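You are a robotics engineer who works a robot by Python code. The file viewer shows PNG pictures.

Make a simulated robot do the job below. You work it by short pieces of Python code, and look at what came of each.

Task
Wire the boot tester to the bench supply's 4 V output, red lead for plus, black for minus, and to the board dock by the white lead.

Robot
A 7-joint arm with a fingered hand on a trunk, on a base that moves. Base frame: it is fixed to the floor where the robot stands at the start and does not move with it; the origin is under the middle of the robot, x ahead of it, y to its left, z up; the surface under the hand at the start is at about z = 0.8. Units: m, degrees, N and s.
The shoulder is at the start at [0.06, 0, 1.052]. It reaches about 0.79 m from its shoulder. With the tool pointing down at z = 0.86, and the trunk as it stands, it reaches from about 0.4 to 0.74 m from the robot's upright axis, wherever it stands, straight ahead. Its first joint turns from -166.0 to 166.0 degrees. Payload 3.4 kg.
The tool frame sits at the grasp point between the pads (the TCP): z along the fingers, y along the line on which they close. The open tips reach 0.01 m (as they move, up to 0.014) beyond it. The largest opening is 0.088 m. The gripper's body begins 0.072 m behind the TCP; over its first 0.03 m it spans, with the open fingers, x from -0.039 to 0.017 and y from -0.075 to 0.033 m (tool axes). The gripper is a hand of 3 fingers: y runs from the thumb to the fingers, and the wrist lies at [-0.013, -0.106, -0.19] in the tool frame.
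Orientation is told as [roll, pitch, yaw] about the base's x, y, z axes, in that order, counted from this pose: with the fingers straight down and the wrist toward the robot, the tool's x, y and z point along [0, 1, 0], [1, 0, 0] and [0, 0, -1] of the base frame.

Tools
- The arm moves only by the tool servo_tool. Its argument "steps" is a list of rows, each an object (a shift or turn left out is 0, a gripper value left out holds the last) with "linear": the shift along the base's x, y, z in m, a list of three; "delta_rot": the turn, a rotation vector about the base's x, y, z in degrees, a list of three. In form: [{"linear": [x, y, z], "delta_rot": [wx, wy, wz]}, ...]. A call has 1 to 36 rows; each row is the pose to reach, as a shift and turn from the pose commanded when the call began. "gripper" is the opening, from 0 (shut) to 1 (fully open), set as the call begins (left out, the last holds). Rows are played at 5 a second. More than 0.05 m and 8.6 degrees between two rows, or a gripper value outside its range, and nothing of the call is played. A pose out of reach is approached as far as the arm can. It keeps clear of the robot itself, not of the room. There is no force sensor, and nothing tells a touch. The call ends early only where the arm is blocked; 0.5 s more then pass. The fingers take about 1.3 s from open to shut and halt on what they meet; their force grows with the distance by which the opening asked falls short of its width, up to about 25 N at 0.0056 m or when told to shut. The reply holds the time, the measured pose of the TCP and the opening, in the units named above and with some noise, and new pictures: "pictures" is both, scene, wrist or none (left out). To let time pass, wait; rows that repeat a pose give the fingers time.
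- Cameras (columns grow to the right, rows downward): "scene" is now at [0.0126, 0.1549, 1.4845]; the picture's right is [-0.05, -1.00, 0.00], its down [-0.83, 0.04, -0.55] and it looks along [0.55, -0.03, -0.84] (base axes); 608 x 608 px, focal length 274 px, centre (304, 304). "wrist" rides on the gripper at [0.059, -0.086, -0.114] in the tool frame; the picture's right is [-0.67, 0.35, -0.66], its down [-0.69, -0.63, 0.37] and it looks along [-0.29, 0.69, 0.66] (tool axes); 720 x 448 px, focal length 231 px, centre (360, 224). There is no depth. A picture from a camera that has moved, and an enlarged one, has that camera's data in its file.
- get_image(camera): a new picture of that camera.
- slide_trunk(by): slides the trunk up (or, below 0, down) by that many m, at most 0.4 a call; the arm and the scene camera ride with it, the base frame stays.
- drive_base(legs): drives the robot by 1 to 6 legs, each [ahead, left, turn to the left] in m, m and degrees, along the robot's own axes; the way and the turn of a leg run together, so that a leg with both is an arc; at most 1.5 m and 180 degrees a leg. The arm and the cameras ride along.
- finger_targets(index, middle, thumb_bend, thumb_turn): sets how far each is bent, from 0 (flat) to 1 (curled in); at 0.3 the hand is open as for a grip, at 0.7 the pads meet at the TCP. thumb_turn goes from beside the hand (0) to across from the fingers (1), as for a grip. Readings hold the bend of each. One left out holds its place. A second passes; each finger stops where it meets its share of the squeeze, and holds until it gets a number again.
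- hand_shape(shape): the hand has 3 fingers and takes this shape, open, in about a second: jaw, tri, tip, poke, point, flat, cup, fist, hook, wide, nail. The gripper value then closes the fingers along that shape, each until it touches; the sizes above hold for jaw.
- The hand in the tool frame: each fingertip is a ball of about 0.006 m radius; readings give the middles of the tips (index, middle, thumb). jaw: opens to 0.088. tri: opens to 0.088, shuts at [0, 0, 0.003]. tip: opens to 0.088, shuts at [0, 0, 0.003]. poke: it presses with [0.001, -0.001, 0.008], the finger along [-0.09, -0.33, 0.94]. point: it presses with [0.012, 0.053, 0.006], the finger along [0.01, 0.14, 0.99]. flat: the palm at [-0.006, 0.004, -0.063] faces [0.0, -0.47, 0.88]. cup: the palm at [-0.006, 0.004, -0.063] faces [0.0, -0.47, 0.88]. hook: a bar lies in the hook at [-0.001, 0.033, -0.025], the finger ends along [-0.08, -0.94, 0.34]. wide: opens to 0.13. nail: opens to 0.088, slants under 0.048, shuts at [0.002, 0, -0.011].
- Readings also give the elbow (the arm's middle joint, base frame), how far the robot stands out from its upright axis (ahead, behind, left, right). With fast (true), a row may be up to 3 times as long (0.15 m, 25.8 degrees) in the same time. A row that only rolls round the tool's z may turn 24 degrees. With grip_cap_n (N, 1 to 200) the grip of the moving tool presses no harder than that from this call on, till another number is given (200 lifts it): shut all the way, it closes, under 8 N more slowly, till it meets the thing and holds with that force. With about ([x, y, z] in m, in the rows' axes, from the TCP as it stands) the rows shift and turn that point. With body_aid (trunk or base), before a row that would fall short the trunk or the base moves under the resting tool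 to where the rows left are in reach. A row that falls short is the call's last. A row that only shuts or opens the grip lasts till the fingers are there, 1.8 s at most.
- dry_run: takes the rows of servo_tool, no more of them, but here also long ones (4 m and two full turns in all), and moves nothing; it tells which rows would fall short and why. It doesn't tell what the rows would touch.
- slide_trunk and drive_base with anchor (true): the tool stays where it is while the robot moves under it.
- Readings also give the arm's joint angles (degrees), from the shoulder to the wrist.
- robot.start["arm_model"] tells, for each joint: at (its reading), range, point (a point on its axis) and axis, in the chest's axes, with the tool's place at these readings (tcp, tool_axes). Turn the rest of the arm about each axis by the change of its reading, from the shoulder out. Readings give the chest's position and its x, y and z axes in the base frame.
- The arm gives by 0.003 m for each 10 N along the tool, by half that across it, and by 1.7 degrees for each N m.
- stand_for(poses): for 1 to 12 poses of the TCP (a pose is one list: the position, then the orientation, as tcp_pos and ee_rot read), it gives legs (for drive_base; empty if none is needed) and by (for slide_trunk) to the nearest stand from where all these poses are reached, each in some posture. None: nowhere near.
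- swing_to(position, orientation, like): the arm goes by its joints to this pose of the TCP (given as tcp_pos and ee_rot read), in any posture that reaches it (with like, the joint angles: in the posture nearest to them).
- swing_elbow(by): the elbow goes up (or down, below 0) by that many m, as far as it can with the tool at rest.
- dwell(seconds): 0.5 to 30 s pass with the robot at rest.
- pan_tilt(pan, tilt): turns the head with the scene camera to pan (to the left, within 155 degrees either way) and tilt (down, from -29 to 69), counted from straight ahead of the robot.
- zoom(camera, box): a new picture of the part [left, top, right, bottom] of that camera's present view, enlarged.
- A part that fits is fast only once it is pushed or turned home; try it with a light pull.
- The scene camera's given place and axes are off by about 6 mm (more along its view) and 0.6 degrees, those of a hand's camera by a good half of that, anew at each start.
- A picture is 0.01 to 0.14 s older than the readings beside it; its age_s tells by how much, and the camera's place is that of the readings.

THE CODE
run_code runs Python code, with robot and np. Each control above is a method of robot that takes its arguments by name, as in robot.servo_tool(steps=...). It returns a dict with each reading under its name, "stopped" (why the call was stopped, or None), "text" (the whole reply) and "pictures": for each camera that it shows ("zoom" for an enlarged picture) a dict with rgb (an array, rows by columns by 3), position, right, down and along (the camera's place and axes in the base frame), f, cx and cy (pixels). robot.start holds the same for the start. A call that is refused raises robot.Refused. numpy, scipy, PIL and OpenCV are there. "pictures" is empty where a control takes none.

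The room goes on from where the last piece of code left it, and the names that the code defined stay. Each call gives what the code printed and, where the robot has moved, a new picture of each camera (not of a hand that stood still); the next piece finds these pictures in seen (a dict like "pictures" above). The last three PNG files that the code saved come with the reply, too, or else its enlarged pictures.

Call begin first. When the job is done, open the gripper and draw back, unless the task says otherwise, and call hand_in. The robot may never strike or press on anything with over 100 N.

Request:
begin()

```text
The code runs in /workdir/runs/start0.
time_s: 0.0
tcp_pos: [0.4367, -0.0098, 1.1466]
ee_rot: [0.0, -0.1, 0.0]
gripper_width: 0.0875
shape: jaw
bend: [0.3, 0.3, 0.3, 0.97]
fingertips: [[0.0044, 0.0489, 0.0025], [-0.0092, 0.0498, 0.0029], [0.0003, -0.0499, 0.001]]
joint angles: [2.4, -16.0, -2.2, 107.9, 2.9, 51.2, -5.7]
elbow: [0.0226, 0.0006, 1.3122]
trunk travel left (down, up): [-0.525, 0.065]
robot x, y, heading: [0.0014, 0.001, -0.1]
stands out: [0.501, 0.245, 0.237, 0.237]
chest position: [0.0004, 0.0007, 1.0519]
chest axes: [[1.0, 0.0, 0.0006], [0.0, 1.0, -0.0005], [-0.0006, 0.0005, 1.0]]
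head pan, tilt: [-3.0, 56.7]
at 0 s; pictures: scene, wrist
```

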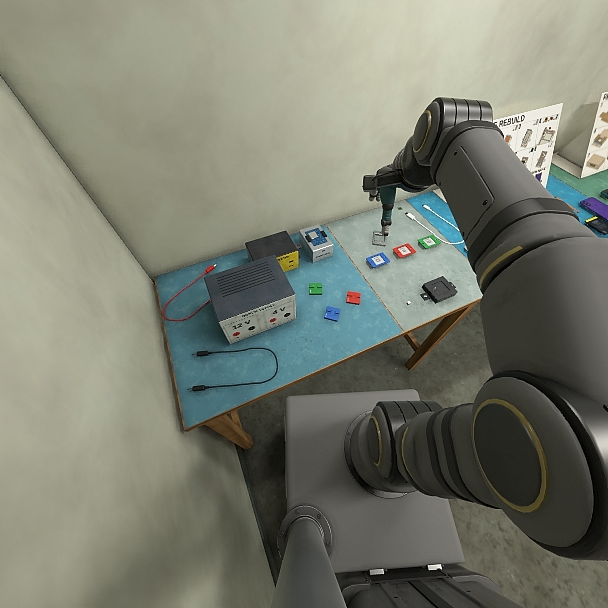

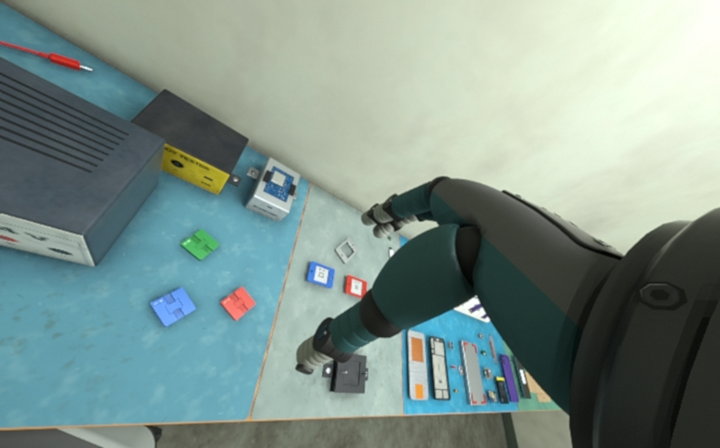

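```python
from PIL import Image
import pprint
print(robot.start.keys())
pprint.pprint(robot.start['arm_model'])
for k,p in robot.start['pictures'].items():
    print(k,{a:b for a,b in p.items() if a!='rgb'})
r=robot.zoom(camera='scene',box=[190,220,340,370]); Image.fromarray(r['pictures']['zoom']['rgb']).save('z1.png')
print({a:b for a,b in r['pictures']['zoom'].items() if a!='rgb'})
r=robot.zoom(camera='scene',box=[140,240,300,400]); Image.fromarray(r['pictures']['zoom']['rgb']).save('z2.png')
r=robot.zoom(camera='scene',box=[340,180,490,330]); Image.fromarray(r['pictures']['zoom']['rgb']).save('z3.png')
```

```text
dict_keys(['stopped', 'text', 'time_s', 'tcp_pos', 'ee_rot', 'gripper_width', 'shape', 'bend', 'fingertips', 'joint angles', 'elbow', 'trunk travel left (down, up)', 'robot x, y, heading', 'stands out', 'chest position', 'chest axes', 'head pan, tilt', 'pictures', 'arm_model'])
{'at': [2.42, -16.02, -2.16, 107.92, 2.86, 51.23, -5.74],
 'axis': [[-0.0006, 0.0005, -1.0],
          [0.0422, 0.9991, 0.0005],
          [-0.2752, 0.0111, 0.9613],
          [0.0784, 0.9969, 0.0109],
          [0.9964, -0.078, -0.034],
          [0.0799, 0.995, 0.0607],
          [0.6013, 0.0004, -0.7991]],
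 'point': [[0.0605, -0.0005, -0.1532],
           [0.0606, -0.0005, 0.0003],
           [0.0391, 0.0003, 0.0754],
           [0.0218, -0.0003, 0.2601],
           [0.122, -0.0085, 0.2909],
           [0.3324, -0.025, 0.2837],
           [0.3745, -0.025, 0.2278]],
 'range': [[-164.0, 164.0],
           [-84.0, 118.0],
           [-147.0, 147.0],
           [2.0, 147.0],
           [-164.0, 164.0],
           [-115.0, 115.0],
           [-172.0, 172.0]],
 'slides': [False, False, False, False, False, False, False],
 'tcp': [0.4382, -0.0122, 0.0939],
 'tool_axes': [[0.0, 1.0, 0.0005],
               [1.0, 0.0, -0.0007],
               [-0.0007, 0.0005, -1.0]]}
scene {'position': array([0.0126, 0.1549, 1.4845]), 'right': array([-5.240e-02, -9.986e-01,  5.000e-04]), 'down': array([-0.8341,  0.0435, -0.5498]), 'along': array([ 0.549 , -0.0292, -0.8353]), 'f': 274.3, 'cx': 304.0, 'cy': 304.0, 'age_s': 0.032}
wrist {'position': array([0.3507, 0.0474, 1.2582]), 'right': array([ 0.3471, -0.6685,  0.6577]), 'down': array([-0.6287, -0.6862, -0.3658]), 'along': array([ 0.6958, -0.2865, -0.6586]), 'f': 230.8, 'cx': 360.0, 'cy': 224.0, 'age_s': 0.039}
{'position': array([0.0126, 0.1549, 1.4845]), 'right': array([-5.240e-02, -9.986e-01,  5.000e-04]), 'down': array([-0.8341,  0.0435, -0.5498]), 'along': array([ 0.549 , -0.0292, -0.8353]), 'f': 1111.9, 'cx': 462.1, 'cy': 340.5, 'age_s': 0.032}
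at 0 s; pictures: z1.png, z2.png, z3.png
```

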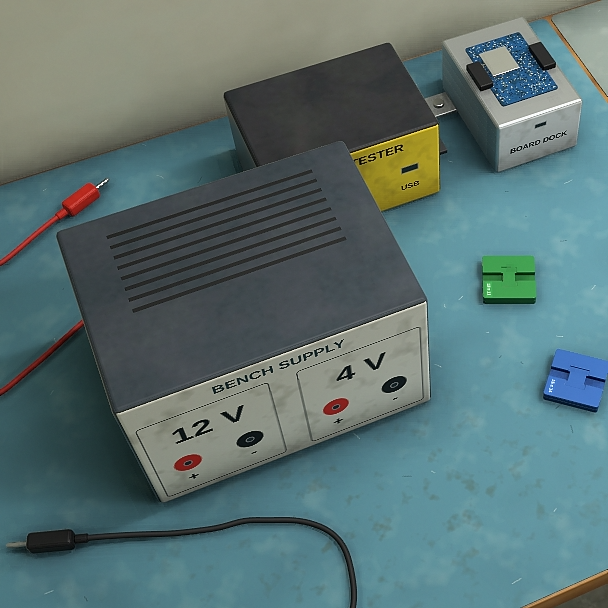

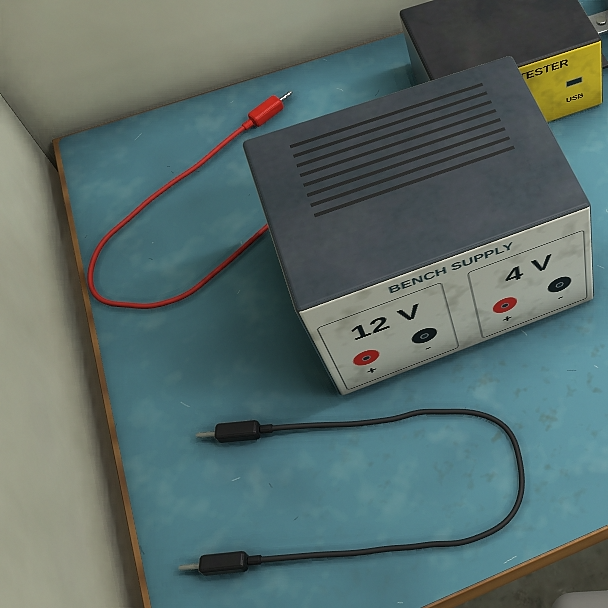

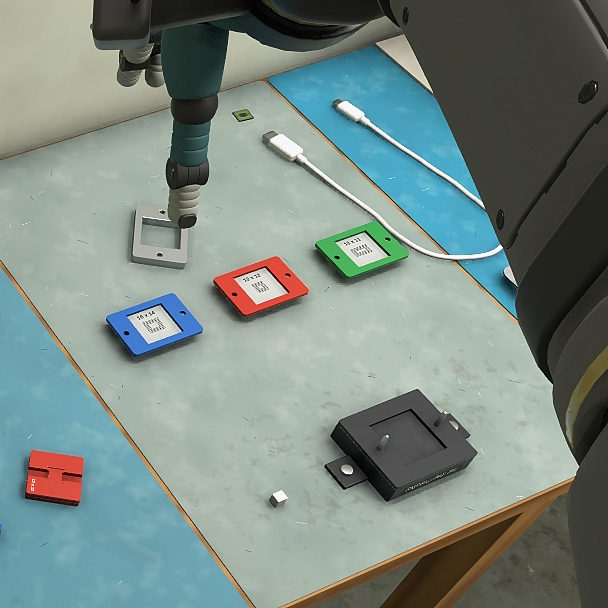

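```python
import numpy as np, cv2, time
from scipy.spatial.transform import Rotation as Rot
np.set_printoptions(precision=4,suppress=True)
def ray(p,u,v):
    d=np.array(p['along'])+np.array(p['right'])*(u-p['cx'])/p['f']+np.array(p['down'])*(v-p['cy'])/p['f']
    return np.array(p['position']),d/np.linalg.norm(d)
def onz(p,u,v,z):
    o,d=ray(p,u,v); return o+d*(z-o[2])/d[2]
def proj(p,X):
    d=np.array(X)-np.array(p['position']); zz=d@np.array(p['along'])
    return np.array([p['cx']+p['f']*(d@np.array(p['right']))/zz,p['cy']+p['f']*(d@np.array(p['down']))/zz])
def tri(obs):
    A=np.zeros((3,3));b=np.zeros(3)
    rs=[ray(*o) for o in obs]
    for o,d in rs:
        M=np.eye(3)-np.outer(d,d);A+=M;b+=M@o
    X=np.linalg.solve(A,b)
    return X,[round(float(np.linalg.norm(np.cross(X-o,d))),4) for o,d in rs]
def save(p,n): Image.fromarray(p['rgb']).save(n)
def zoom(cam,box,n=None):
    p=robot.zoom(camera=cam,box=[int(b) for b in box])['pictures']['zoom']
    if n: save(p,n)
    return p
S0=robot.start['pictures']['scene'];W0=robot.start['pictures']['wrist']
for n,a,b in [('green',(316,289),(200,245)),('red',(353,298),(238,303)),('blue',(332,313),(173,307)),('bluest',(377,260),(320,274)),('redtip',(216,265),(92,69)),('supply BR',(296,318),(95,266))]:
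    print(n,tri([(S0,*a),(W0,*b)]))
for n,a in [('FL',(183,431)),('BL',(153,279)),('Fmid',(404,333)),('Bmid',(327,223)),('supFL',(230,344)),('blk1',(201,353)),('blk2',(198,388)),('usbA',(410,216)),('usbC',(426,207)),('tester FR',(298,268)),('dockFL',(313,262)),('dockFR',(333,255))]:
    print(n,onz(S0,*a,0.8))
p=zoom('wrist',[100,70,320,230],'z1.png')
p=zoom('wrist',[0,20,200,280],'z2.png')
```

```text
green (array([0.5044, 0.092 , 0.8155]), [0.0005, 0.0005])
red (array([ 0.4684, -0.0173,  0.8115]), [0.0017, 0.0017])
blue (array([0.4137, 0.0521, 0.8203]), [0.002, 0.002])
bluest (array([ 0.6068, -0.1148,  0.8212]), [0.0015, 0.0015])
redtip (array([0.6225, 0.4089, 0.8102]), [0.0004, 0.0004])
supply BR (array([0.4062, 0.1554, 0.8142]), [0.0013, 0.0013])
FL [0.1294 0.4258 0.8   ]
BL [0.5824 0.6051 0.8   ]
Fmid [ 0.3511 -0.1429  0.8   ]
Bmid [0.8171 0.027  0.8   ]
supFL [0.3427 0.3392 0.8   ]
blk1 [0.3203 0.4141 0.8   ]
blk2 [0.2266 0.4072 0.8   ]
usbA [ 0.8401 -0.2909  0.8   ]
usbC [ 0.8894 -0.3673  0.8   ]
tester FR [0.6042 0.1432 0.8   ]
dockFL [0.6277 0.0924 0.8   ]
dockFR [0.6557 0.0225 0.8   ]
at 0 s; pictures: z1.png, z2.png
```

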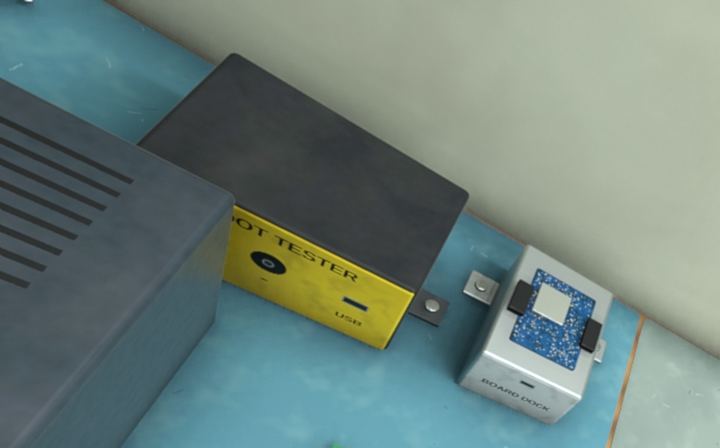

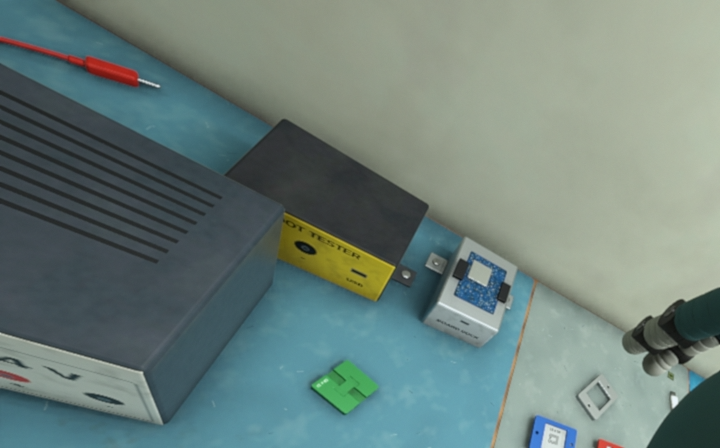

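```python
R0=np.array([[0,1,0],[1,0,0],[0,0,-1.]]).T
def RR(e): return Rot.from_euler('xyz',e,degrees=True).as_matrix()@R0
def EE(R): return Rot.from_matrix(R@R0.T).as_euler('xyz',degrees=True)
LAST=robot.start
CMD=[np.array(LAST['tcp_pos']),RR(LAST['ee_rot'])]
def upd(r):
    global LAST
    LAST=r
    if r.get('stopped'): print('STOPPED',r['stopped'])
    return r
def rd(n=1):
    ps=[];Rs=[]
    for i in range(n):
        r=robot.get_image(camera='wrist');ps.append(r['tcp_pos']);Rs.append(RR(r['ee_rot']))
    return np.mean(ps,0),Rot.from_matrix(np.array(Rs)).mean().as_matrix()
def st(r=None):
    r=r or LAST
    print('t',r['time_s'],'tcp',r['tcp_pos'],'rot',r['ee_rot'],'w',r['gripper_width'],'q',r['joint angles'],'elb',r['elbow'])
def mkrows(wps,step=0.03,astep=6):
    p0,Ra=CMD; rows=[]; p,R=p0,Ra
    for (p1,R1) in wps:
        p1=np.array(p1,float); R1=R if R1 is None else R1
        rv=Rot.from_matrix(R1@R.T).as_rotvec()
        n=max(1,int(np.ceil(max(np.linalg.norm(p1-p)/step,np.degrees(np.linalg.norm(rv))/astep)-1e-9)))
        for i in range(1,n+1):
            Ri=Rot.from_rotvec(rv*i/n).as_matrix()@R; pi=p+(p1-p)*i/n
            rows.append((pi,Ri))
        p,R=p1,R1
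    return rows
def tosteps(rows):
    return [{'linear':[float(x) for x in (p-CMD[0])],'delta_rot':[float(x) for x in np.degrees(Rot.from_matrix(R@CMD[1].T).as_rotvec())]} for p,R in rows]
def path(wps,step=0.03,astep=6,**kw):
    rows=mkrows(wps,step,astep)
    while rows:
        ch,rows=rows[:36],rows[36:]
        r=upd(robot.servo_tool(steps=tosteps(ch),**kw))
        CMD[0],CMD[1]=ch[-1][0].copy(),ch[-1][1].copy()
        e=np.linalg.norm(np.array(r['tcp_pos'])-CMD[0])
        if r.get('stopped') or e>0.012:
            print('SHORT',e,r['text']); CMD[0],CMD[1]=np.array(r['tcp_pos']),RR(r['ee_rot']); raise RuntimeError('short')
    return r
def go(p,R=None,**kw): return path([(p,R)],**kw)
def dry(wps):
    rows=[(np.array(p,float),CMD[1] if R is None else R) for p,R in wps]
    return robot.dry_run(steps=tosteps(rows))['text']
TA=21.3
def T(u,v,z):
    c,s=np.cos(np.radians(TA)),np.sin(np.radians(TA)); return np.array([c*u-s*v,s*u+c*v,z])
def iT(p):
    c,s=np.cos(np.radians(TA)),np.sin(np.radians(TA)); return np.array([c*p[0]+s*p[1],-s*p[0]+c*p[1],p[2]])
r=robot.get_image(camera='wrist'); print(r['text'])
print(dry([(T(0.58,-0.05,1.08),RR([0,0,TA+30]))]))
```

```text
taken
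every row is in reach
fingertips at the last pose, as now bent (base frame): [[0.586, 0.204, 1.077], [0.598, 0.196, 1.076], [0.528, 0.123, 1.078]]
at 0 s; pictures: scene, wrist
```

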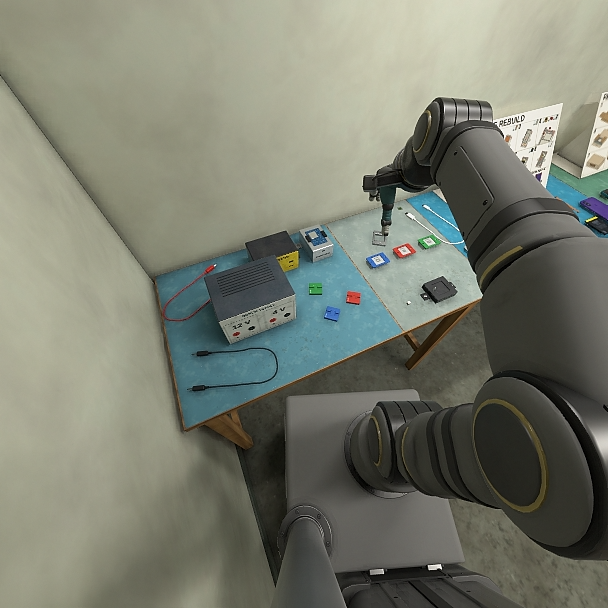

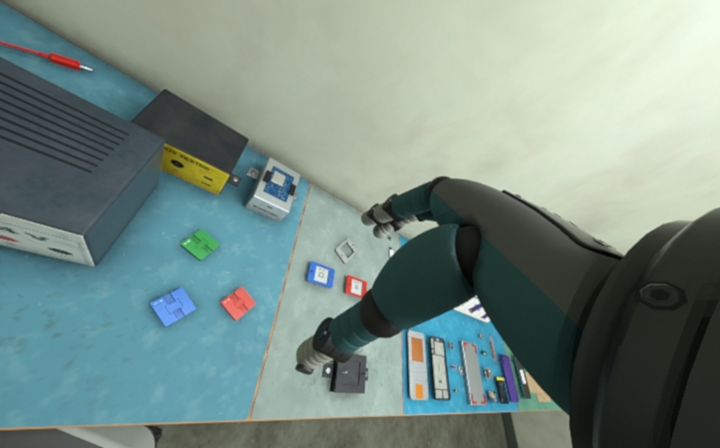

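```python
print(r.keys())
VIEWS={}
r=go(T(0.60,0.03,1.08),RR([0,0,TA]),pictures='both'); st(); print(r['text'])
VIEWS['a']=(r['pictures']['wrist'],r)
VIEWS['az']=(zoom('wrist',[0,120,400,448],'z1.png'),r)
```

```text
dict_keys(['stopped', 'text', 'taken', 'pictures'])
t 3.5 tcp [0.5502, 0.2438, 1.0781] rot [-0.3, 0.2, 21.1] w 0.0876 q [-15.2, 22.4, 14.6, 76.5, -12.8, 45.5, 11.8] elb [0.1862, 0.0421, 1.2791]
time_s: 3.5
tcp_pos: [0.5502, 0.2438, 1.0781]
ee_rot: [-0.3, 0.2, 21.1]
gripper_width: 0.0876
shape: jaw
bend: [0.3, 0.3, 0.3, 0.97]
fingertips: [[0.0044, 0.0489, 0.0025], [-0.0092, 0.0498, 0.0029], [0.0003, -0.0499, 0.001]]
joint angles: [-15.2, 22.4, 14.6, 76.5, -12.8, 45.5, 11.8]
elbow: [0.1862, 0.0421, 1.2791]
joints allow a turn about the tool's z of: [70.0, -70.0]
trunk travel left (down, up): [-0.525, 0.065]
robot x, y, heading: [0.0014, 0.001, -0.1]
stands out: [0.616, 0.245, 0.28, 0.237]
chest position: [0.0008, 0.0011, 1.0519]
chest axes: [[1.0, 0.0, 0.0002], [0.0, 1.0, -0.0009], [-0.0002, 0.0009, 1.0]]
head pan, tilt: [-3.0, 56.7]
at 4 s; pictures: scene, wrist, z1.png
```

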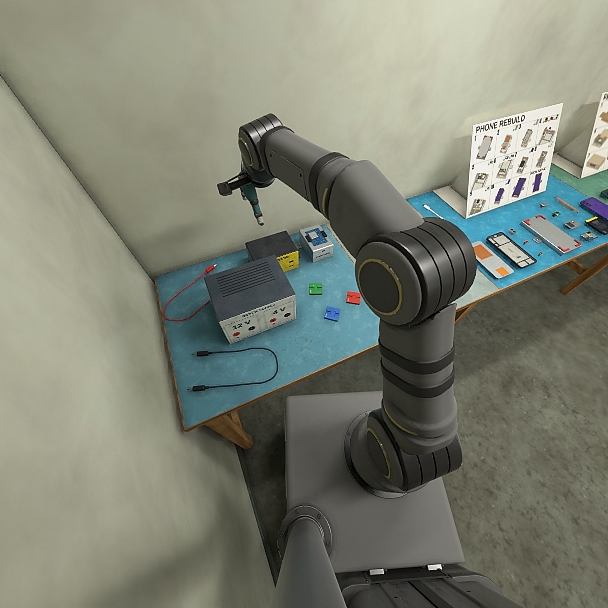

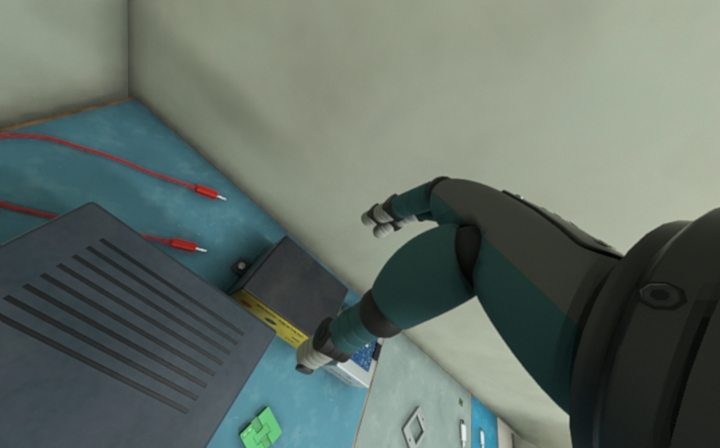

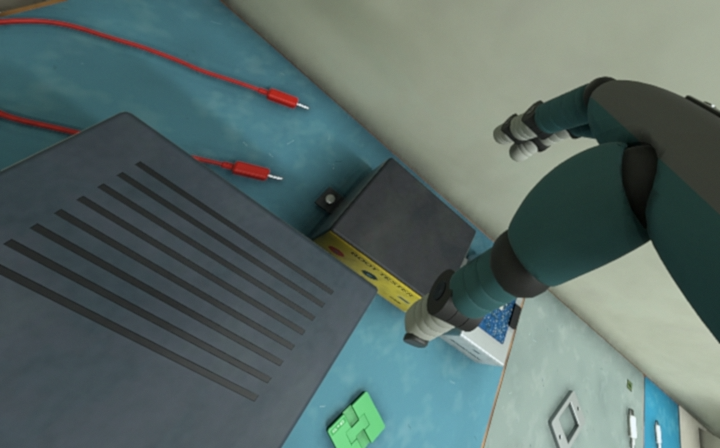

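```python
def RT(roll,pitch,yaw):
    # pitch/roll about the turned axes; yaw counted from the bench's axes
    return RR([roll,pitch,yaw+TA])
def view(name,box=None,fn=None):
    r=upd(robot.dwell(seconds=0.5))
    p=robot.get_image(camera='wrist')['pictures']['wrist']
    VIEWS[name]=(p,r)
    if box is not None:
        VIEWS[name+'z']=(zoom('wrist',box,fn),r)
    elif fn: save(p,fn)
    return p
r=go(T(0.56,-0.03,1.02),RT(0,25,20)); st()
p=view('b',fn='z1.png')
r=go(T(0.55,-0.12,0.98),RT(0,20,50)); st()
p=view('c',fn='z2.png')
```

```text
t 5.3 tcp [0.5345, 0.1726, 1.0193] rot [0.0, 25.1, 41.4] w 0.0876 q [-7.0, 37.8, 19.1, 60.3, -7.7, 72.2, -18.7] elb [0.2446, 0.0343, 1.2386]
t 7.6 tcp [0.5565, 0.0868, 0.9794] rot [0.1, 20.1, 71.5] w 0.0876 q [10.1, 41.5, 26.9, 64.3, -2.6, 69.3, -61.2] elb [0.2574, -0.0148, 1.2253]
at 8 s; pictures: scene, wrist, z1.png, z2.png
```

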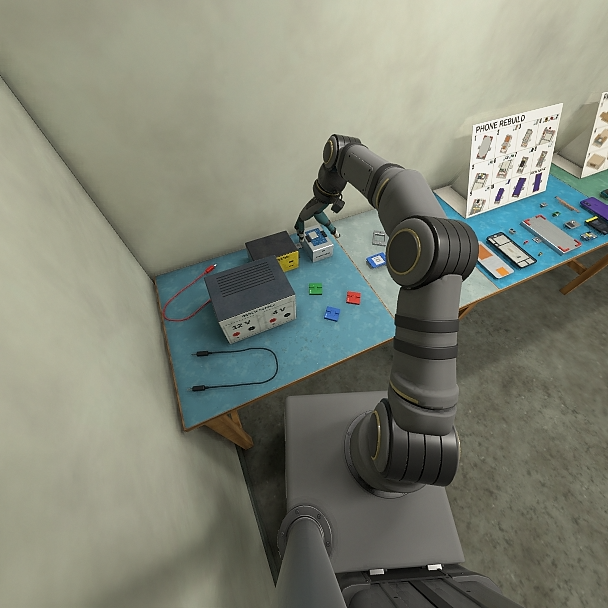

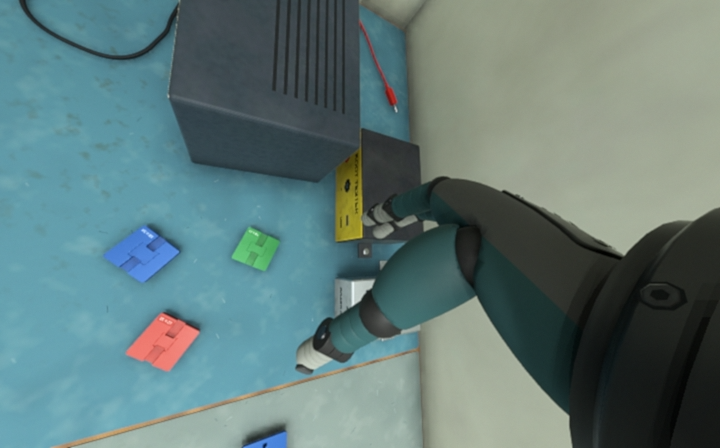

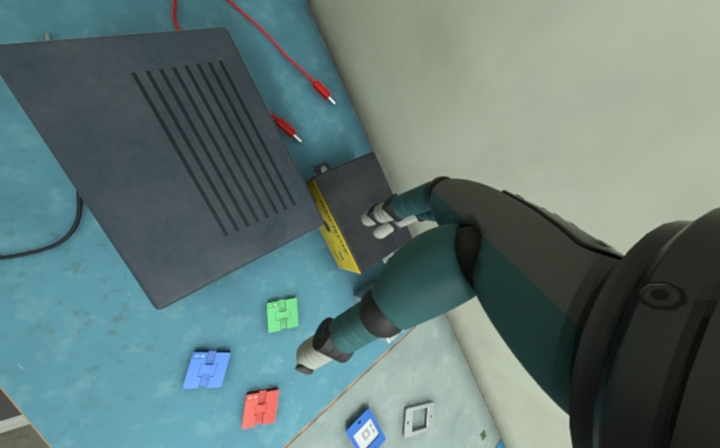

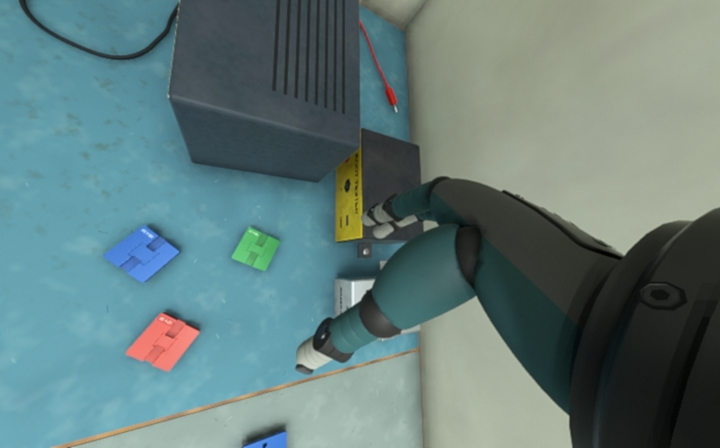

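```python
A=VIEWS['a'][0];B=VIEWS['b'][0];C=VIEWS['c'][0]
def tt(n,obs):
    X,e=tri(obs);print(n,iT(X),e);return X
tt('sup top FR',[(B,158,308),(C,168,96),(W0,84,236),(S0,295.5,294)])
tt('sup top BR',[(B,324,224),(C,360,146),(W0,164,140),(A,275,334)])
tt('sup top BL',[(B,224,28),(A,92,202),(S0,204,277)])
tt('sup bot FR',[(C,191,162),(W0,95,266)])
tt('sup bot BR',[(C,319,181),(W0,158,186)])
tt('tes top FR',[(C,362,239),(B,360,274),(W0,228,174)])
tt('tes bot FR',[(C,336,242),(B,340,268),(W0,218,194)])
tt('tes top FL',[(C,362,129),(B,314,178),(A,242,289)])
tt('tes top BL',[(C,419,146),(B,374,152),(A,287,236),(W0,165,89)])
tt('red1 tip',[(C,396,112),(B,335,103),(A,226,199),(W0,92,69)])
tt('red2 tip',[(B,301,141),(A,207,250)])
tt('red2 rear',[(B,277,119),(A,171,242)])
tt('tes black',[(C,347,186),(W0,179,164),(A,270,321)])
print(iT(onz(A,131,98,0.81)),iT(onz(C,408,30,0.81)))
```

```text
sup top FR [ 0.4361 -0.005   0.9276] [0.001, 0.002, 0.002, 0.0016]
sup top BR [ 0.5821 -0.0056  0.9291] [0.0028, 0.0028, 0.0034, 0.0029]
sup top BL [0.5816 0.1902 0.9314] [0.0006, 0.0008, 0.0004]
sup bot FR [ 0.4354 -0.0037  0.8001] [0.0028, 0.0028]
sup bot BR [0.592  0.     0.7848] [0.0018, 0.0018]
tes top FR [ 0.6119 -0.0902  0.8829] [0.0047, 0.0015, 0.0061]
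tes bot FR [ 0.6124 -0.0906  0.8081] [0.0033, 0.0018, 0.005]
tes top FL [0.6133 0.0451 0.8806] [0.0018, 0.0012, 0.003]
tes top BL [0.7093 0.0466 0.882 ] [0.0025, 0.0026, 0.0021, 0.0039]
red1 tip [0.7332 0.1542 0.8053] [0.0022, 0.0021, 0.0026, 0.0032]
red2 tip [0.6457 0.1111 0.8144] [0.0009, 0.0009]
red2 rear [0.624  0.1474 0.8228] [0.0011, 0.0011]
tes black [ 0.6115 -0.018   0.8434] [0.0023, 0.0019, 0.0018]
[0.7532 0.3425 0.81  ] [0.7669 0.341  0.81  ]
at 8 s; pictures: none, as the robot has not moved
```

```python
print('cmd',CMD[0],EE(CMD[1]))
for i in range(6):
    r=upd(robot.dwell(seconds=0.5))
    p=robot.get_image(camera='wrist')['pictures']['wrist']
    print(r['tcp_pos'],r['ee_rot'],p['position'],p['along'],p['right'],r['robot x, y, heading'],r['chest position'])
p=zoom('wrist',[290,110,450,270],'z1.png');print(p['rgb'].shape,p['f'],p['cx'],p['cy'])
p=zoom('scene',[205,290,305,350],'z2.png');print(p['rgb'].shape,p['f'],p['cx'],p['cy'])
p=zoom('scene',[170,330,250,410],'z3.png');print(p['rgb'].shape,p['f'],p['cx'],p['cy'])
```

```text
cmd [0.556 0.088 0.98 ] [-0.  20.  71.3]
[0.5567, 0.0866, 0.9794] [0.1, 20.1, 71.4] [0.4871 0.0656 1.1153] [ 0.4052  0.3107 -0.8598] [0.8118 0.3101 0.4948] [0.0014, 0.001, -0.1] [-0.0011, 0.0009, 1.0515]
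[0.5567, 0.0866, 0.9794] [0.1, 20.1, 71.4] [0.4871 0.0656 1.1153] [ 0.4052  0.3108 -0.8598] [0.8118 0.3101 0.4948] [0.0014, 0.001, -0.1] [-0.0011, 0.0009, 1.0515]
[0.5567, 0.0866, 0.9794] [0.1, 20.1, 71.4] [0.4871 0.0656 1.1153] [ 0.4052  0.3107 -0.8598] [0.8118 0.3101 0.4947] [0.0014, 0.001, -0.1] [-0.0011, 0.0009, 1.0515]
[0.5567, 0.0866, 0.9794] [0.1, 20.1, 71.4] [0.4871 0.0656 1.1153] [ 0.4053  0.3107 -0.8598] [0.8118 0.3101 0.4948] [0.0014, 0.001, -0.1] [-0.0011, 0.0009, 1.0515]
[0.5567, 0.0866, 0.9794] [0.1, 20.1, 71.4] [0.4871 0.0656 1.1153] [ 0.4052  0.3108 -0.8598] [0.8118 0.3101 0.4948] [0.0014, 0.001, -0.1] [-0.0011, 0.0009, 1.0515]
[0.5567, 0.0866, 0.9794] [0.1, 20.1, 71.4] [0.4871 0.0656 1.1153] [ 0.4052  0.3108 -0.8598] [0.8118 0.3101 0.4948] [0.0014, 0.001, -0.1] [-0.0011, 0.0009, 1.0515]
(448, 720, 3) 646.2 332.0 319.2
(608, 608, 3) 1667.9 601.9 206.7
(608, 608, 3) 2084.9 1018.4 -197.6
at 11 s; pictures: scene, wrist, z1.png, z2.png, z3.png
```

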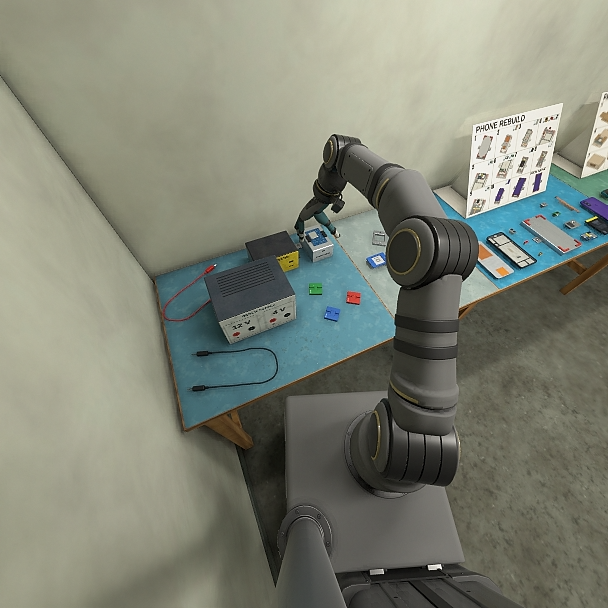

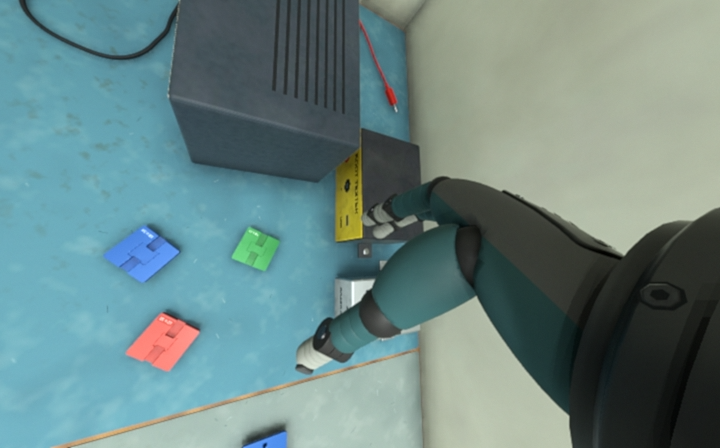

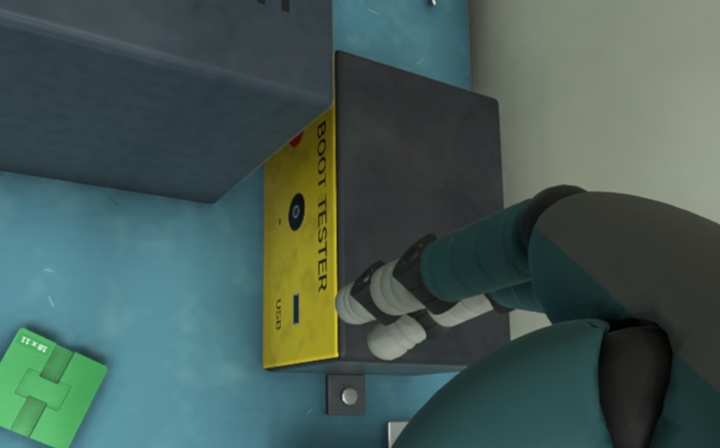

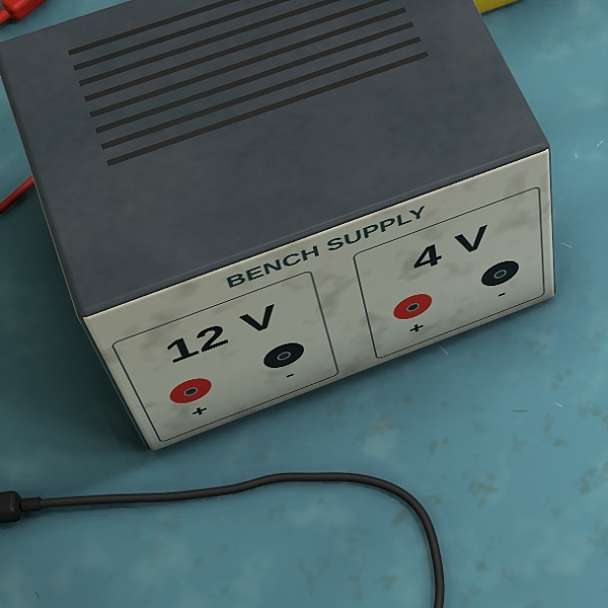

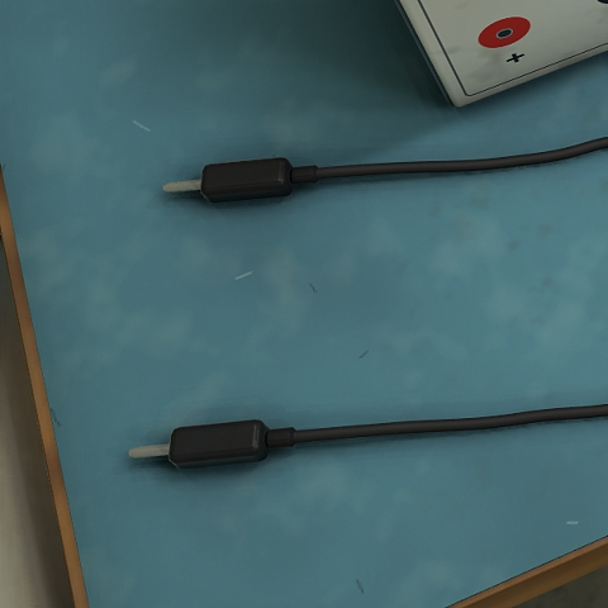

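```python
def mosaic(cam='wrist',k=3):
    base=robot.get_image(camera=cam)['pictures'][cam]
    H,W=base['rgb'].shape[:2]
    out=np.zeros((H*k,W*k,3),np.uint8); F=base['f']*k; cx,cy=base['cx']*k,base['cy']*k
    for i in range(k):
        for j in range(k):
            if cam=='wrist' and k>=3 and i>=(k+1)//2 and j>=k-1: continue
            box=[np.floor(W*j/k),np.floor(H*i/k),np.ceil(W*(j+1)/k),np.ceil(H*(i+1)/k)]
            p=zoom(cam,box)
            s=F/p['f']
            # pixel centres: continuous coords = index+0.5
            M=np.array([[s,0,cx-s*p['cx']+0.5*s-0.5],[0,s,cy-s*p['cy']+0.5*s-0.5]])
            w=cv2.warpAffine(p['rgb'],M,(W*k,H*k),flags=cv2.INTER_LINEAR,borderMode=cv2.BORDER_REPLICATE)
            y0,y1,x0,x1=H*i,H*(i+1),W*j,W*(j+1)
            out[y0:y1,x0:x1]=w[y0:y1,x0:x1]
    q=dict(base);q.update(rgb=out,f=F,cx=cx,cy=cy);return q
CAL={}
def cal(name):
    r=upd(robot.dwell(seconds=0.5)); t0=time.time()
    CAL[name]=(mosaic(),r)
    p=CAL[name][0];R=RR(r['ee_rot'])
    print(name,round(time.time()-t0,1),'cam in tool',R.T@(p['position']-np.array(r['tcp_pos'])),R.T@p['along'],'err',np.array(r['tcp_pos'])-CMD[0],r['joint angles'])
cal('c0')
go(T(0.52,-0.20,0.95),RT(0,0,90)); cal('c1'); save(CAL['c1'][0],'z1.png')
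go(T(0.48,-0.15,0.96),RT(0,10,45)); cal('c2')
go(T(0.52,-0.22,0.94),RT(0,15,0)); cal('c3')
go(T(0.45,-0.28,0.96),RT(0,15,-50)); cal('c4'); save(CAL['c4'][0],'z2.png')
```

```text
c0 5.5 cam in tool [ 0.0595 -0.0862 -0.1131] [-0.2861  0.6934  0.6613] err [ 0.0007 -0.0014 -0.0006] [10.0, 41.5, 26.8, 64.2, -2.7, 69.3, -61.1]
c1 5.3 cam in tool [ 0.0603 -0.0875 -0.1143] [-0.2849  0.6943  0.6609] err [ 0.0013 -0.0038 -0.0014] [21.6, 64.9, 36.5, 36.2, 1.5, 99.1, -111.1]
c2 5.5 cam in tool [ 0.0591 -0.0861 -0.113 ] [-0.2852  0.6933  0.6619] err [ 0.0014 -0.0023 -0.0001] [32.2, 27.4, 34.0, 93.5, 12.7, 54.0, -75.5]
c3 4.8 cam in tool [ 0.0585 -0.0878 -0.1121] [-0.2842  0.6944  0.6611] err [ 0.0008 -0.0021 -0.0011] [17.1, 33.2, 14.8, 83.3, 2.9, 44.9, -29.1]
c4 6.3 cam in tool [ 0.0591 -0.0863 -0.1133] [-0.2866  0.6933  0.6612] err [ 0.0001 -0.0021 -0.0026] [7.2, 21.6, -5.5, 96.0, -6.0, 41.9, 20.3]
at 23 s; pictures: scene, wrist
```

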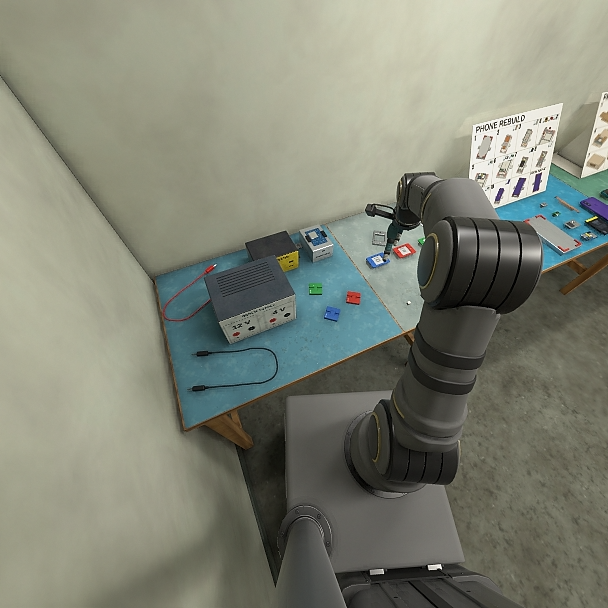

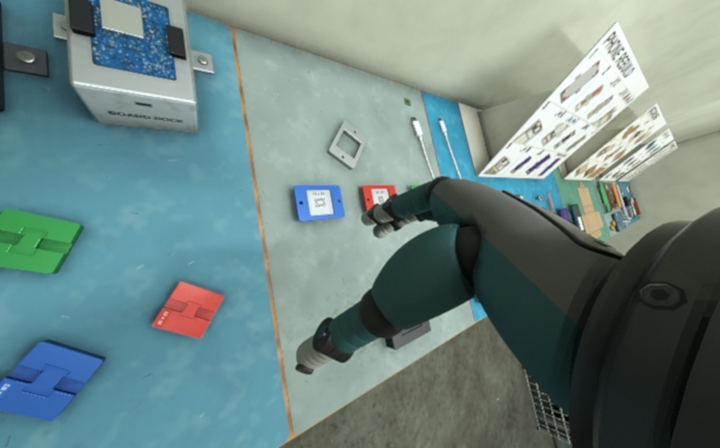

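```python
from scipy.optimize import least_squares
def Rc(p):
    M=np.array([p['right'],p['down'],p['along']]).T
    U,_,Vt=np.linalg.svd(M); return U@Vt
def ortho(p,u0,u1,v0,v1,z,res=0.0004):
    # image: up = +u, left = +v
    us=np.arange(u1,u0,-res);vs=np.arange(v1,v0,-res)
    U,V=np.meshgrid(us,vs,indexing='ij')
    c,s=np.cos(np.radians(TA)),np.sin(np.radians(TA))
    X=np.stack([c*U-s*V,s*U+c*V,np.full_like(U,z)],-1)-p['position']
    Y=X@Rc(p); zz=np.maximum(Y[...,2],1e-3)
    mx=(p['cx']+p['f']*Y[...,0]/zz-0.5).astype(np.float32);my=(p['cy']+p['f']*Y[...,1]/zz-0.5).astype(np.float32)
    return cv2.remap(p['rgb'],mx,my,cv2.INTER_LINEAR),mx,my
OR={}
for n in CAL:
    OR[n]=ortho(CAL[n][0],0.27,0.77,-0.55,0.05,0.805,0.0005)
im=np.vstack([np.hstack([OR['c0'][0],OR['c1'][0],OR['c2'][0]]),np.hstack([OR['c3'][0],OR['c4'][0],OR['c4'][0]*0])])
Image.fromarray(cv2.resize(im,None,fx=0.4,fy=0.4,interpolation=cv2.INTER_AREA)).save('o.png')
print(im.shape)
```

```text
(2000, 3603, 3)
at 23 s; pictures: o.png
```

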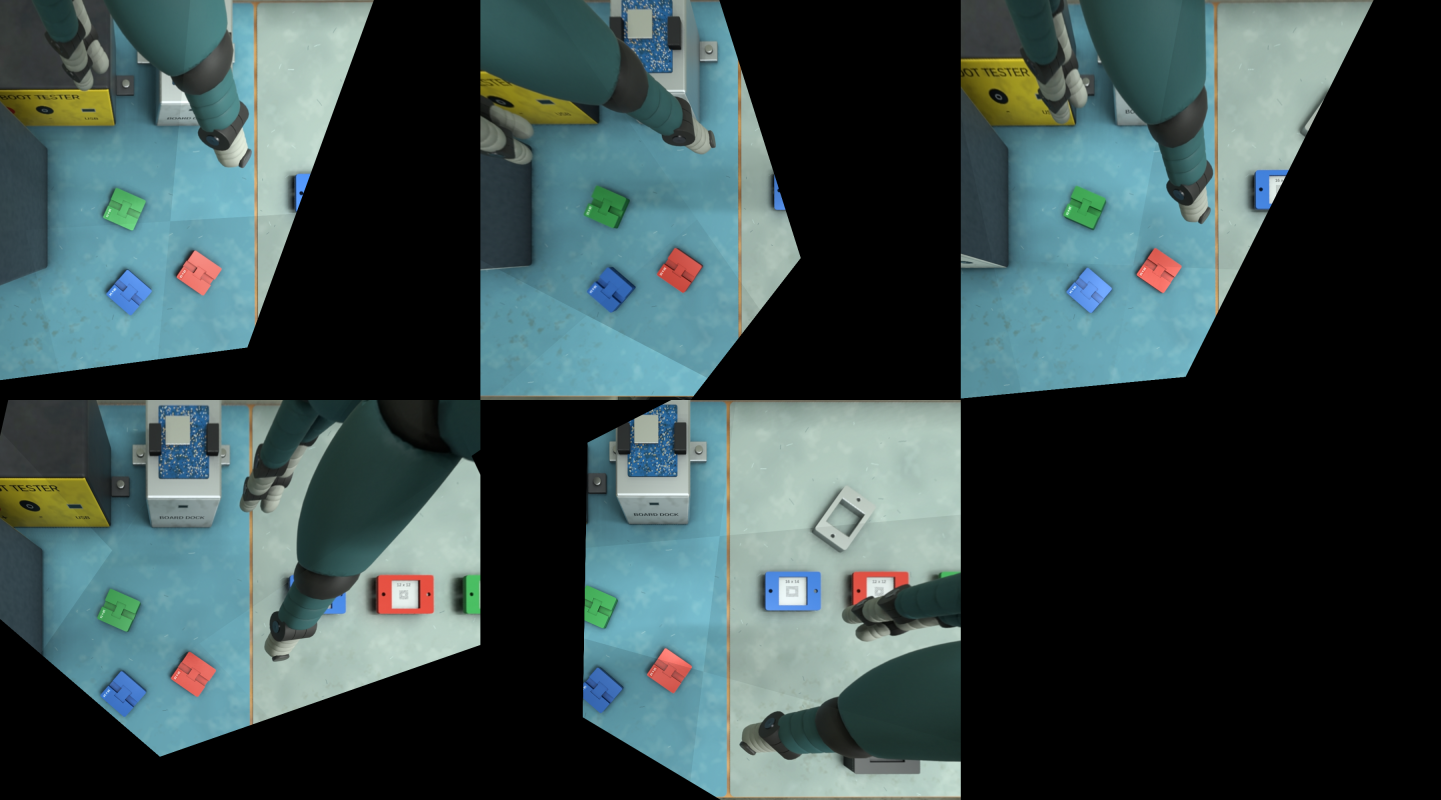

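View /workdir/runs/start0/z1.png

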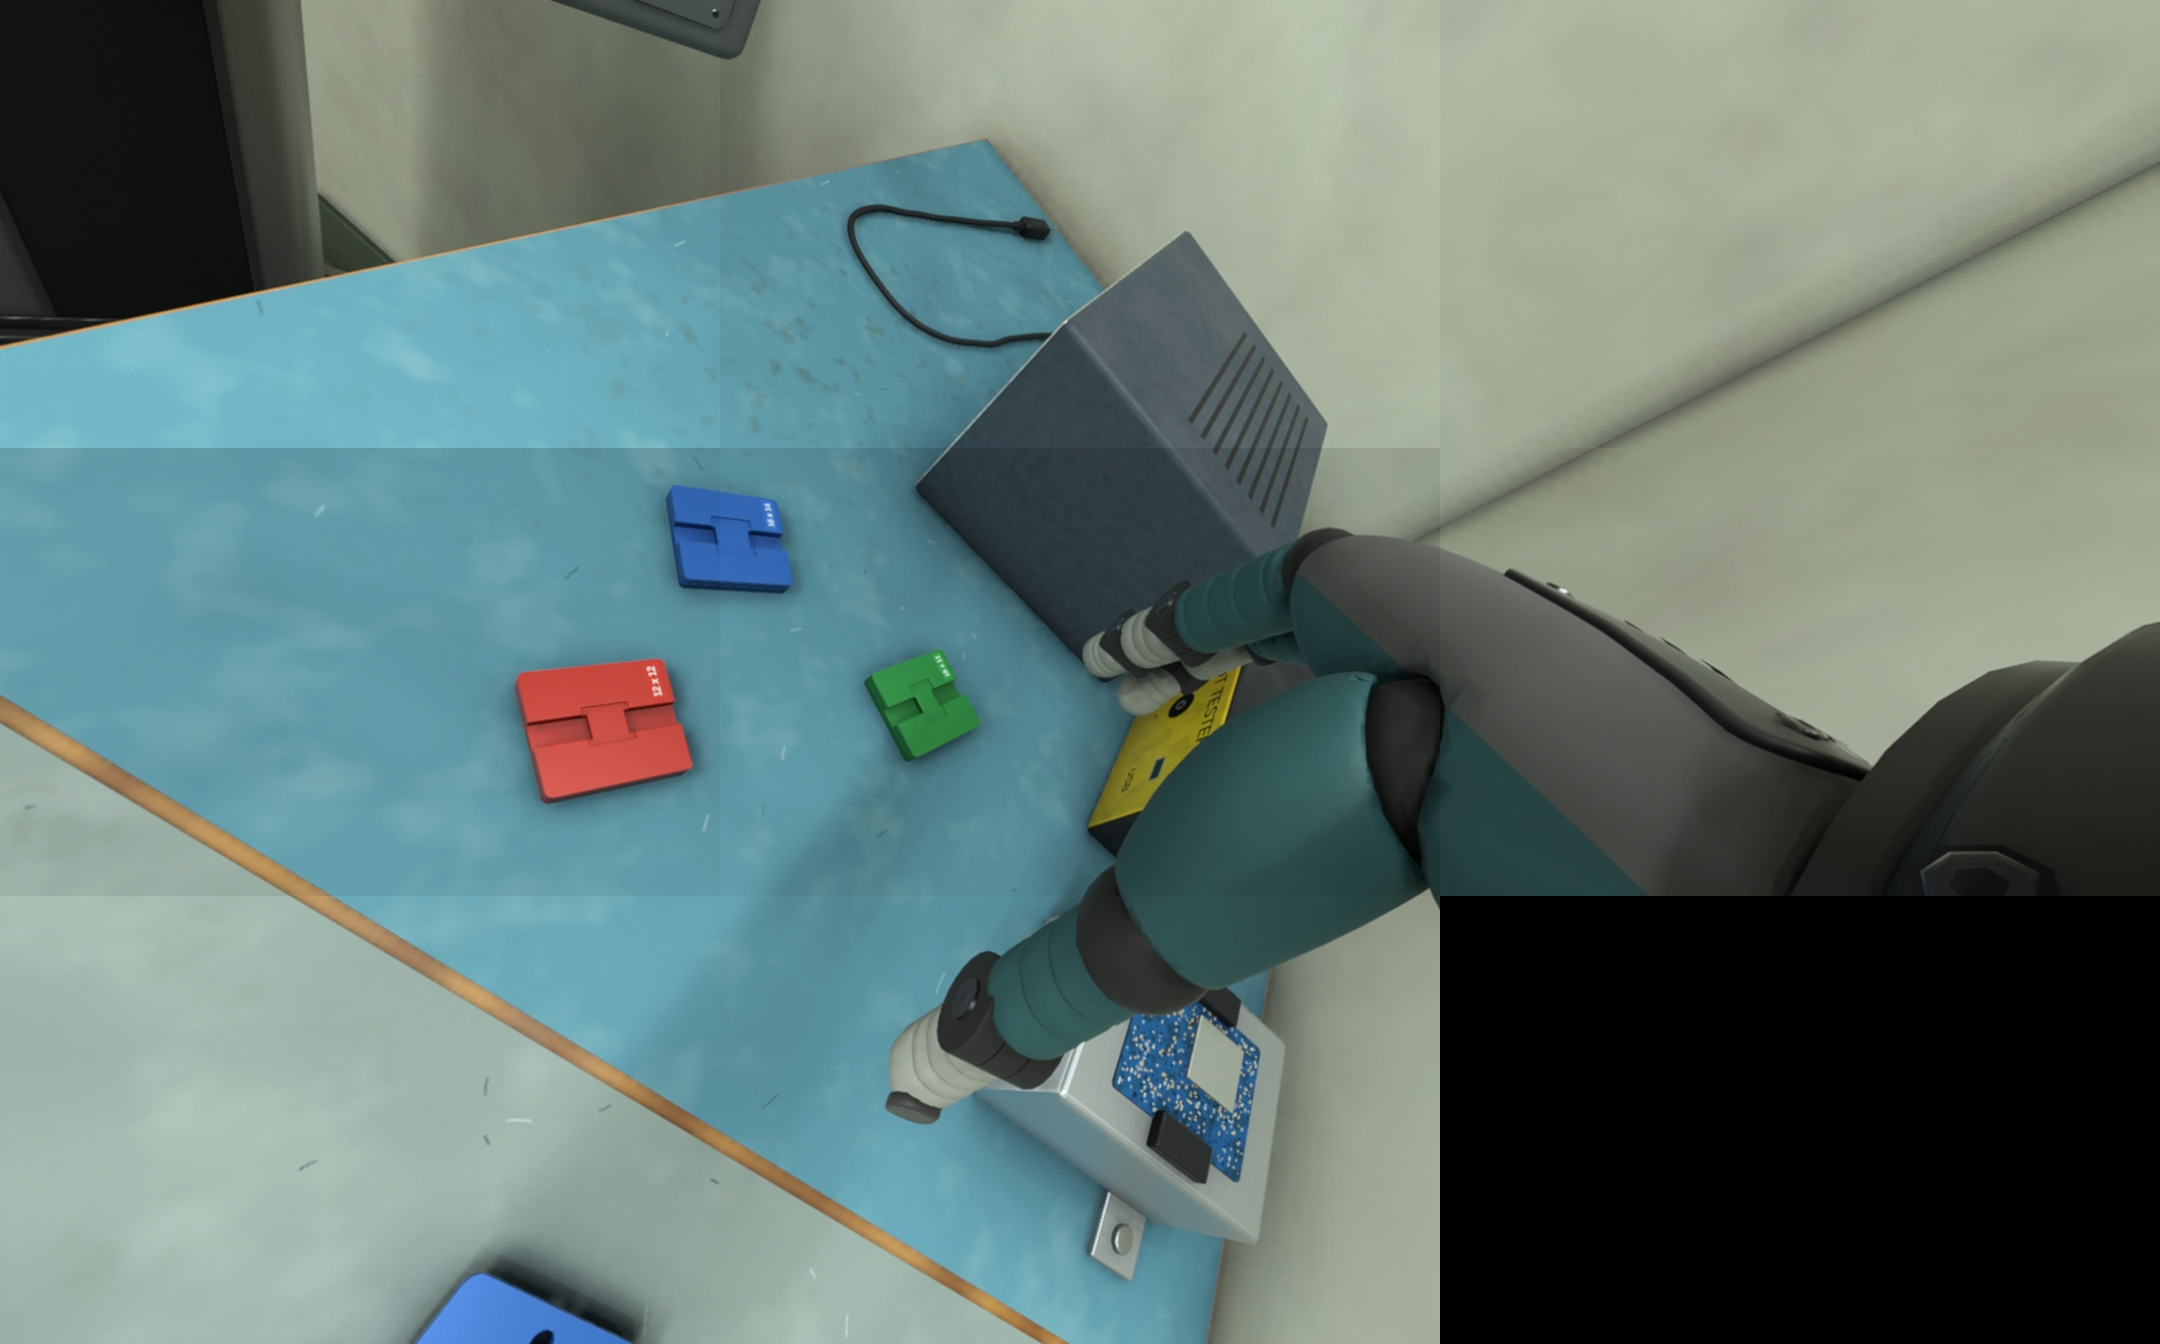

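```python
import itertools
def hp(img):
    g=np.log(img.astype(np.float32).mean(2)+8)
    return cv2.GaussianBlur(g,(0,0),1.0)-cv2.GaussianBlur(g,(0,0),8)
def tabmask(img):
    f=img.astype(np.float32); r,g,b=f[...,0],f[...,1],f[...,2]
    m1=(b>110)&(g>100)&(b-r>35)&(b-g<35)&(b-g>0)
    m2=(g>160)&(g-r>3)&(g-r<35)&(g-b>0)&(g-b<30)
    return cv2.morphologyEx((m1|m2).astype(np.uint8),cv2.MORPH_CLOSE,np.ones((5,5),np.uint8))
def matches(oa,ob,h=30,s=24,stride=30):
    A_,B_=hp(oa[0]),hp(ob[0]);ma,mb=tabmask(oa[0]),tabmask(ob[0]);out=[]
    H,W=A_.shape
    for y in range(h+s,H-h-s,stride):
        for x in range(h+s,W-h-s,stride):
            if ma[y-h-8:y+h+8,x-h-8:x+h+8].min()==0 or mb[y-h-8:y+h+8,x-h-8:x+h+8].min()==0: continue
            t=A_[y-h:y+h+1,x-h:x+h+1];c=cv2.matchTemplate(B_[y-h-s:y+h+s+1,x-h-s:x+h+s+1],t,cv2.TM_CCOEFF_NORMED)
            _,mx,_,(i,j)=cv2.minMaxLoc(c)
            if mx<0.7 or min(i,j)<1 or max(i,j)>=2*s: continue
            dx=0.5*(c[j,i-1]-c[j,i+1])/(c[j,i-1]-2*c[j,i]+c[j,i+1]);dy=0.5*(c[j-1,i]-c[j+1,i])/(c[j-1,i]-2*c[j,i]+c[j+1,i])
            xb,yb=x+i-s+dx,y+j-s+dy
            g=lambda m:float(cv2.getRectSubPix(m,(1,1),(float(xb),float(yb)))[0,0])+0.5
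            out.append([oa[1][y,x]+0.5,oa[2][y,x]+0.5,g(ob[1]),g(ob[2])])
    return np.array(out).reshape(-1,4)
MT={}
for a,b in itertools.combinations(CAL,2):
    MT[a,b]=matches(OR[a],OR[b]);print(a,b,len(MT[a,b]))
def hit(p,uv,x,z,dp=np.zeros(6)):
    R=Rc(p); o=p['position']+R@x[:3]+dp[:3]; R=Rot.from_rotvec(dp[3:]).as_matrix()@R@Rot.from_rotvec(x[3:6]).as_matrix()
    d=np.c_[(uv[:,0]-p['cx'])/p['f'],(uv[:,1]-p['cy'])/p['f'],np.ones(len(uv))]@R.T
    return o+d*((z-o[2])/d[:,2])[:,None]
def res(x,free=False):
    out=[];names=list(CAL)
    dp=lambda n:x[7+6*names.index(n):13+6*names.index(n)] if free else np.zeros(6)
    for (a,b),m in MT.items():
        if len(m): out.append((hit(CAL[a][0],m[:,:2],x,x[6],dp(a))-hit(CAL[b][0],m[:,2:],x,x[6],dp(b)))[:,:2].ravel()*1000)
    if free: out.append((x[7:].reshape(-1,6)*np.array([300]*3+[100]*3)).ravel())
    return np.concatenate(out)
s=least_squares(res,np.r_[np.zeros(6),0.805],loss='soft_l1',f_scale=0.3,x_scale=0.001);print(s.x[:3],np.degrees(s.x[3:6]),s.x[6],np.median(np.abs(s.fun)),np.percentile(np.abs(s.fun),90))
s2=least_squares(res,np.r_[s.x,np.zeros(6*len(CAL))],args=(True,),loss='soft_l1',f_scale=0.3,x_scale=0.001);print(s2.x[:3],np.degrees(s2.x[3:6]),s2.x[6],np.median(np.abs(s2.fun)),np.percentile(np.abs(s2.fun),90));print(s2.x[7:].reshape(-1,6)*np.array([1000]*3+[57.3]*3))
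```

```text
c0 c1 83
c0 c2 141
c0 c3 45
c0 c4 64
c1 c2 104
c1 c3 32
c1 c4 0
c2 c3 42
c2 c4 81
c3 c4 65
[-0.0042  0.0009  0.0158] [-0.2577  0.2226  0.676 ] 0.7957180505775808 0.3995193318775403 1.1679003649493669
[-0.0481  0.0188  0.0763] [ 0.237   0.0777 -0.0647] 0.7582033881557785 0.05051882910844796 0.16511753490924683
[[-0.07    0.5343 -5.2746  0.0817 -0.023  -0.0146]
 [-3.6307 -0.1206  1.0827 -0.0094  0.0613  0.0039]
 [ 4.236  -3.0916 -0.2533  0.0559  0.0269 -0.1344]
 [ 0.5926 -0.275   2.4532 -0.1392  0.0069  0.0572]
 [-0.5026  1.725  -0.4798  0.043   0.0771  0.0913]]
at 23 s; pictures: none, as the robot has not moved
```

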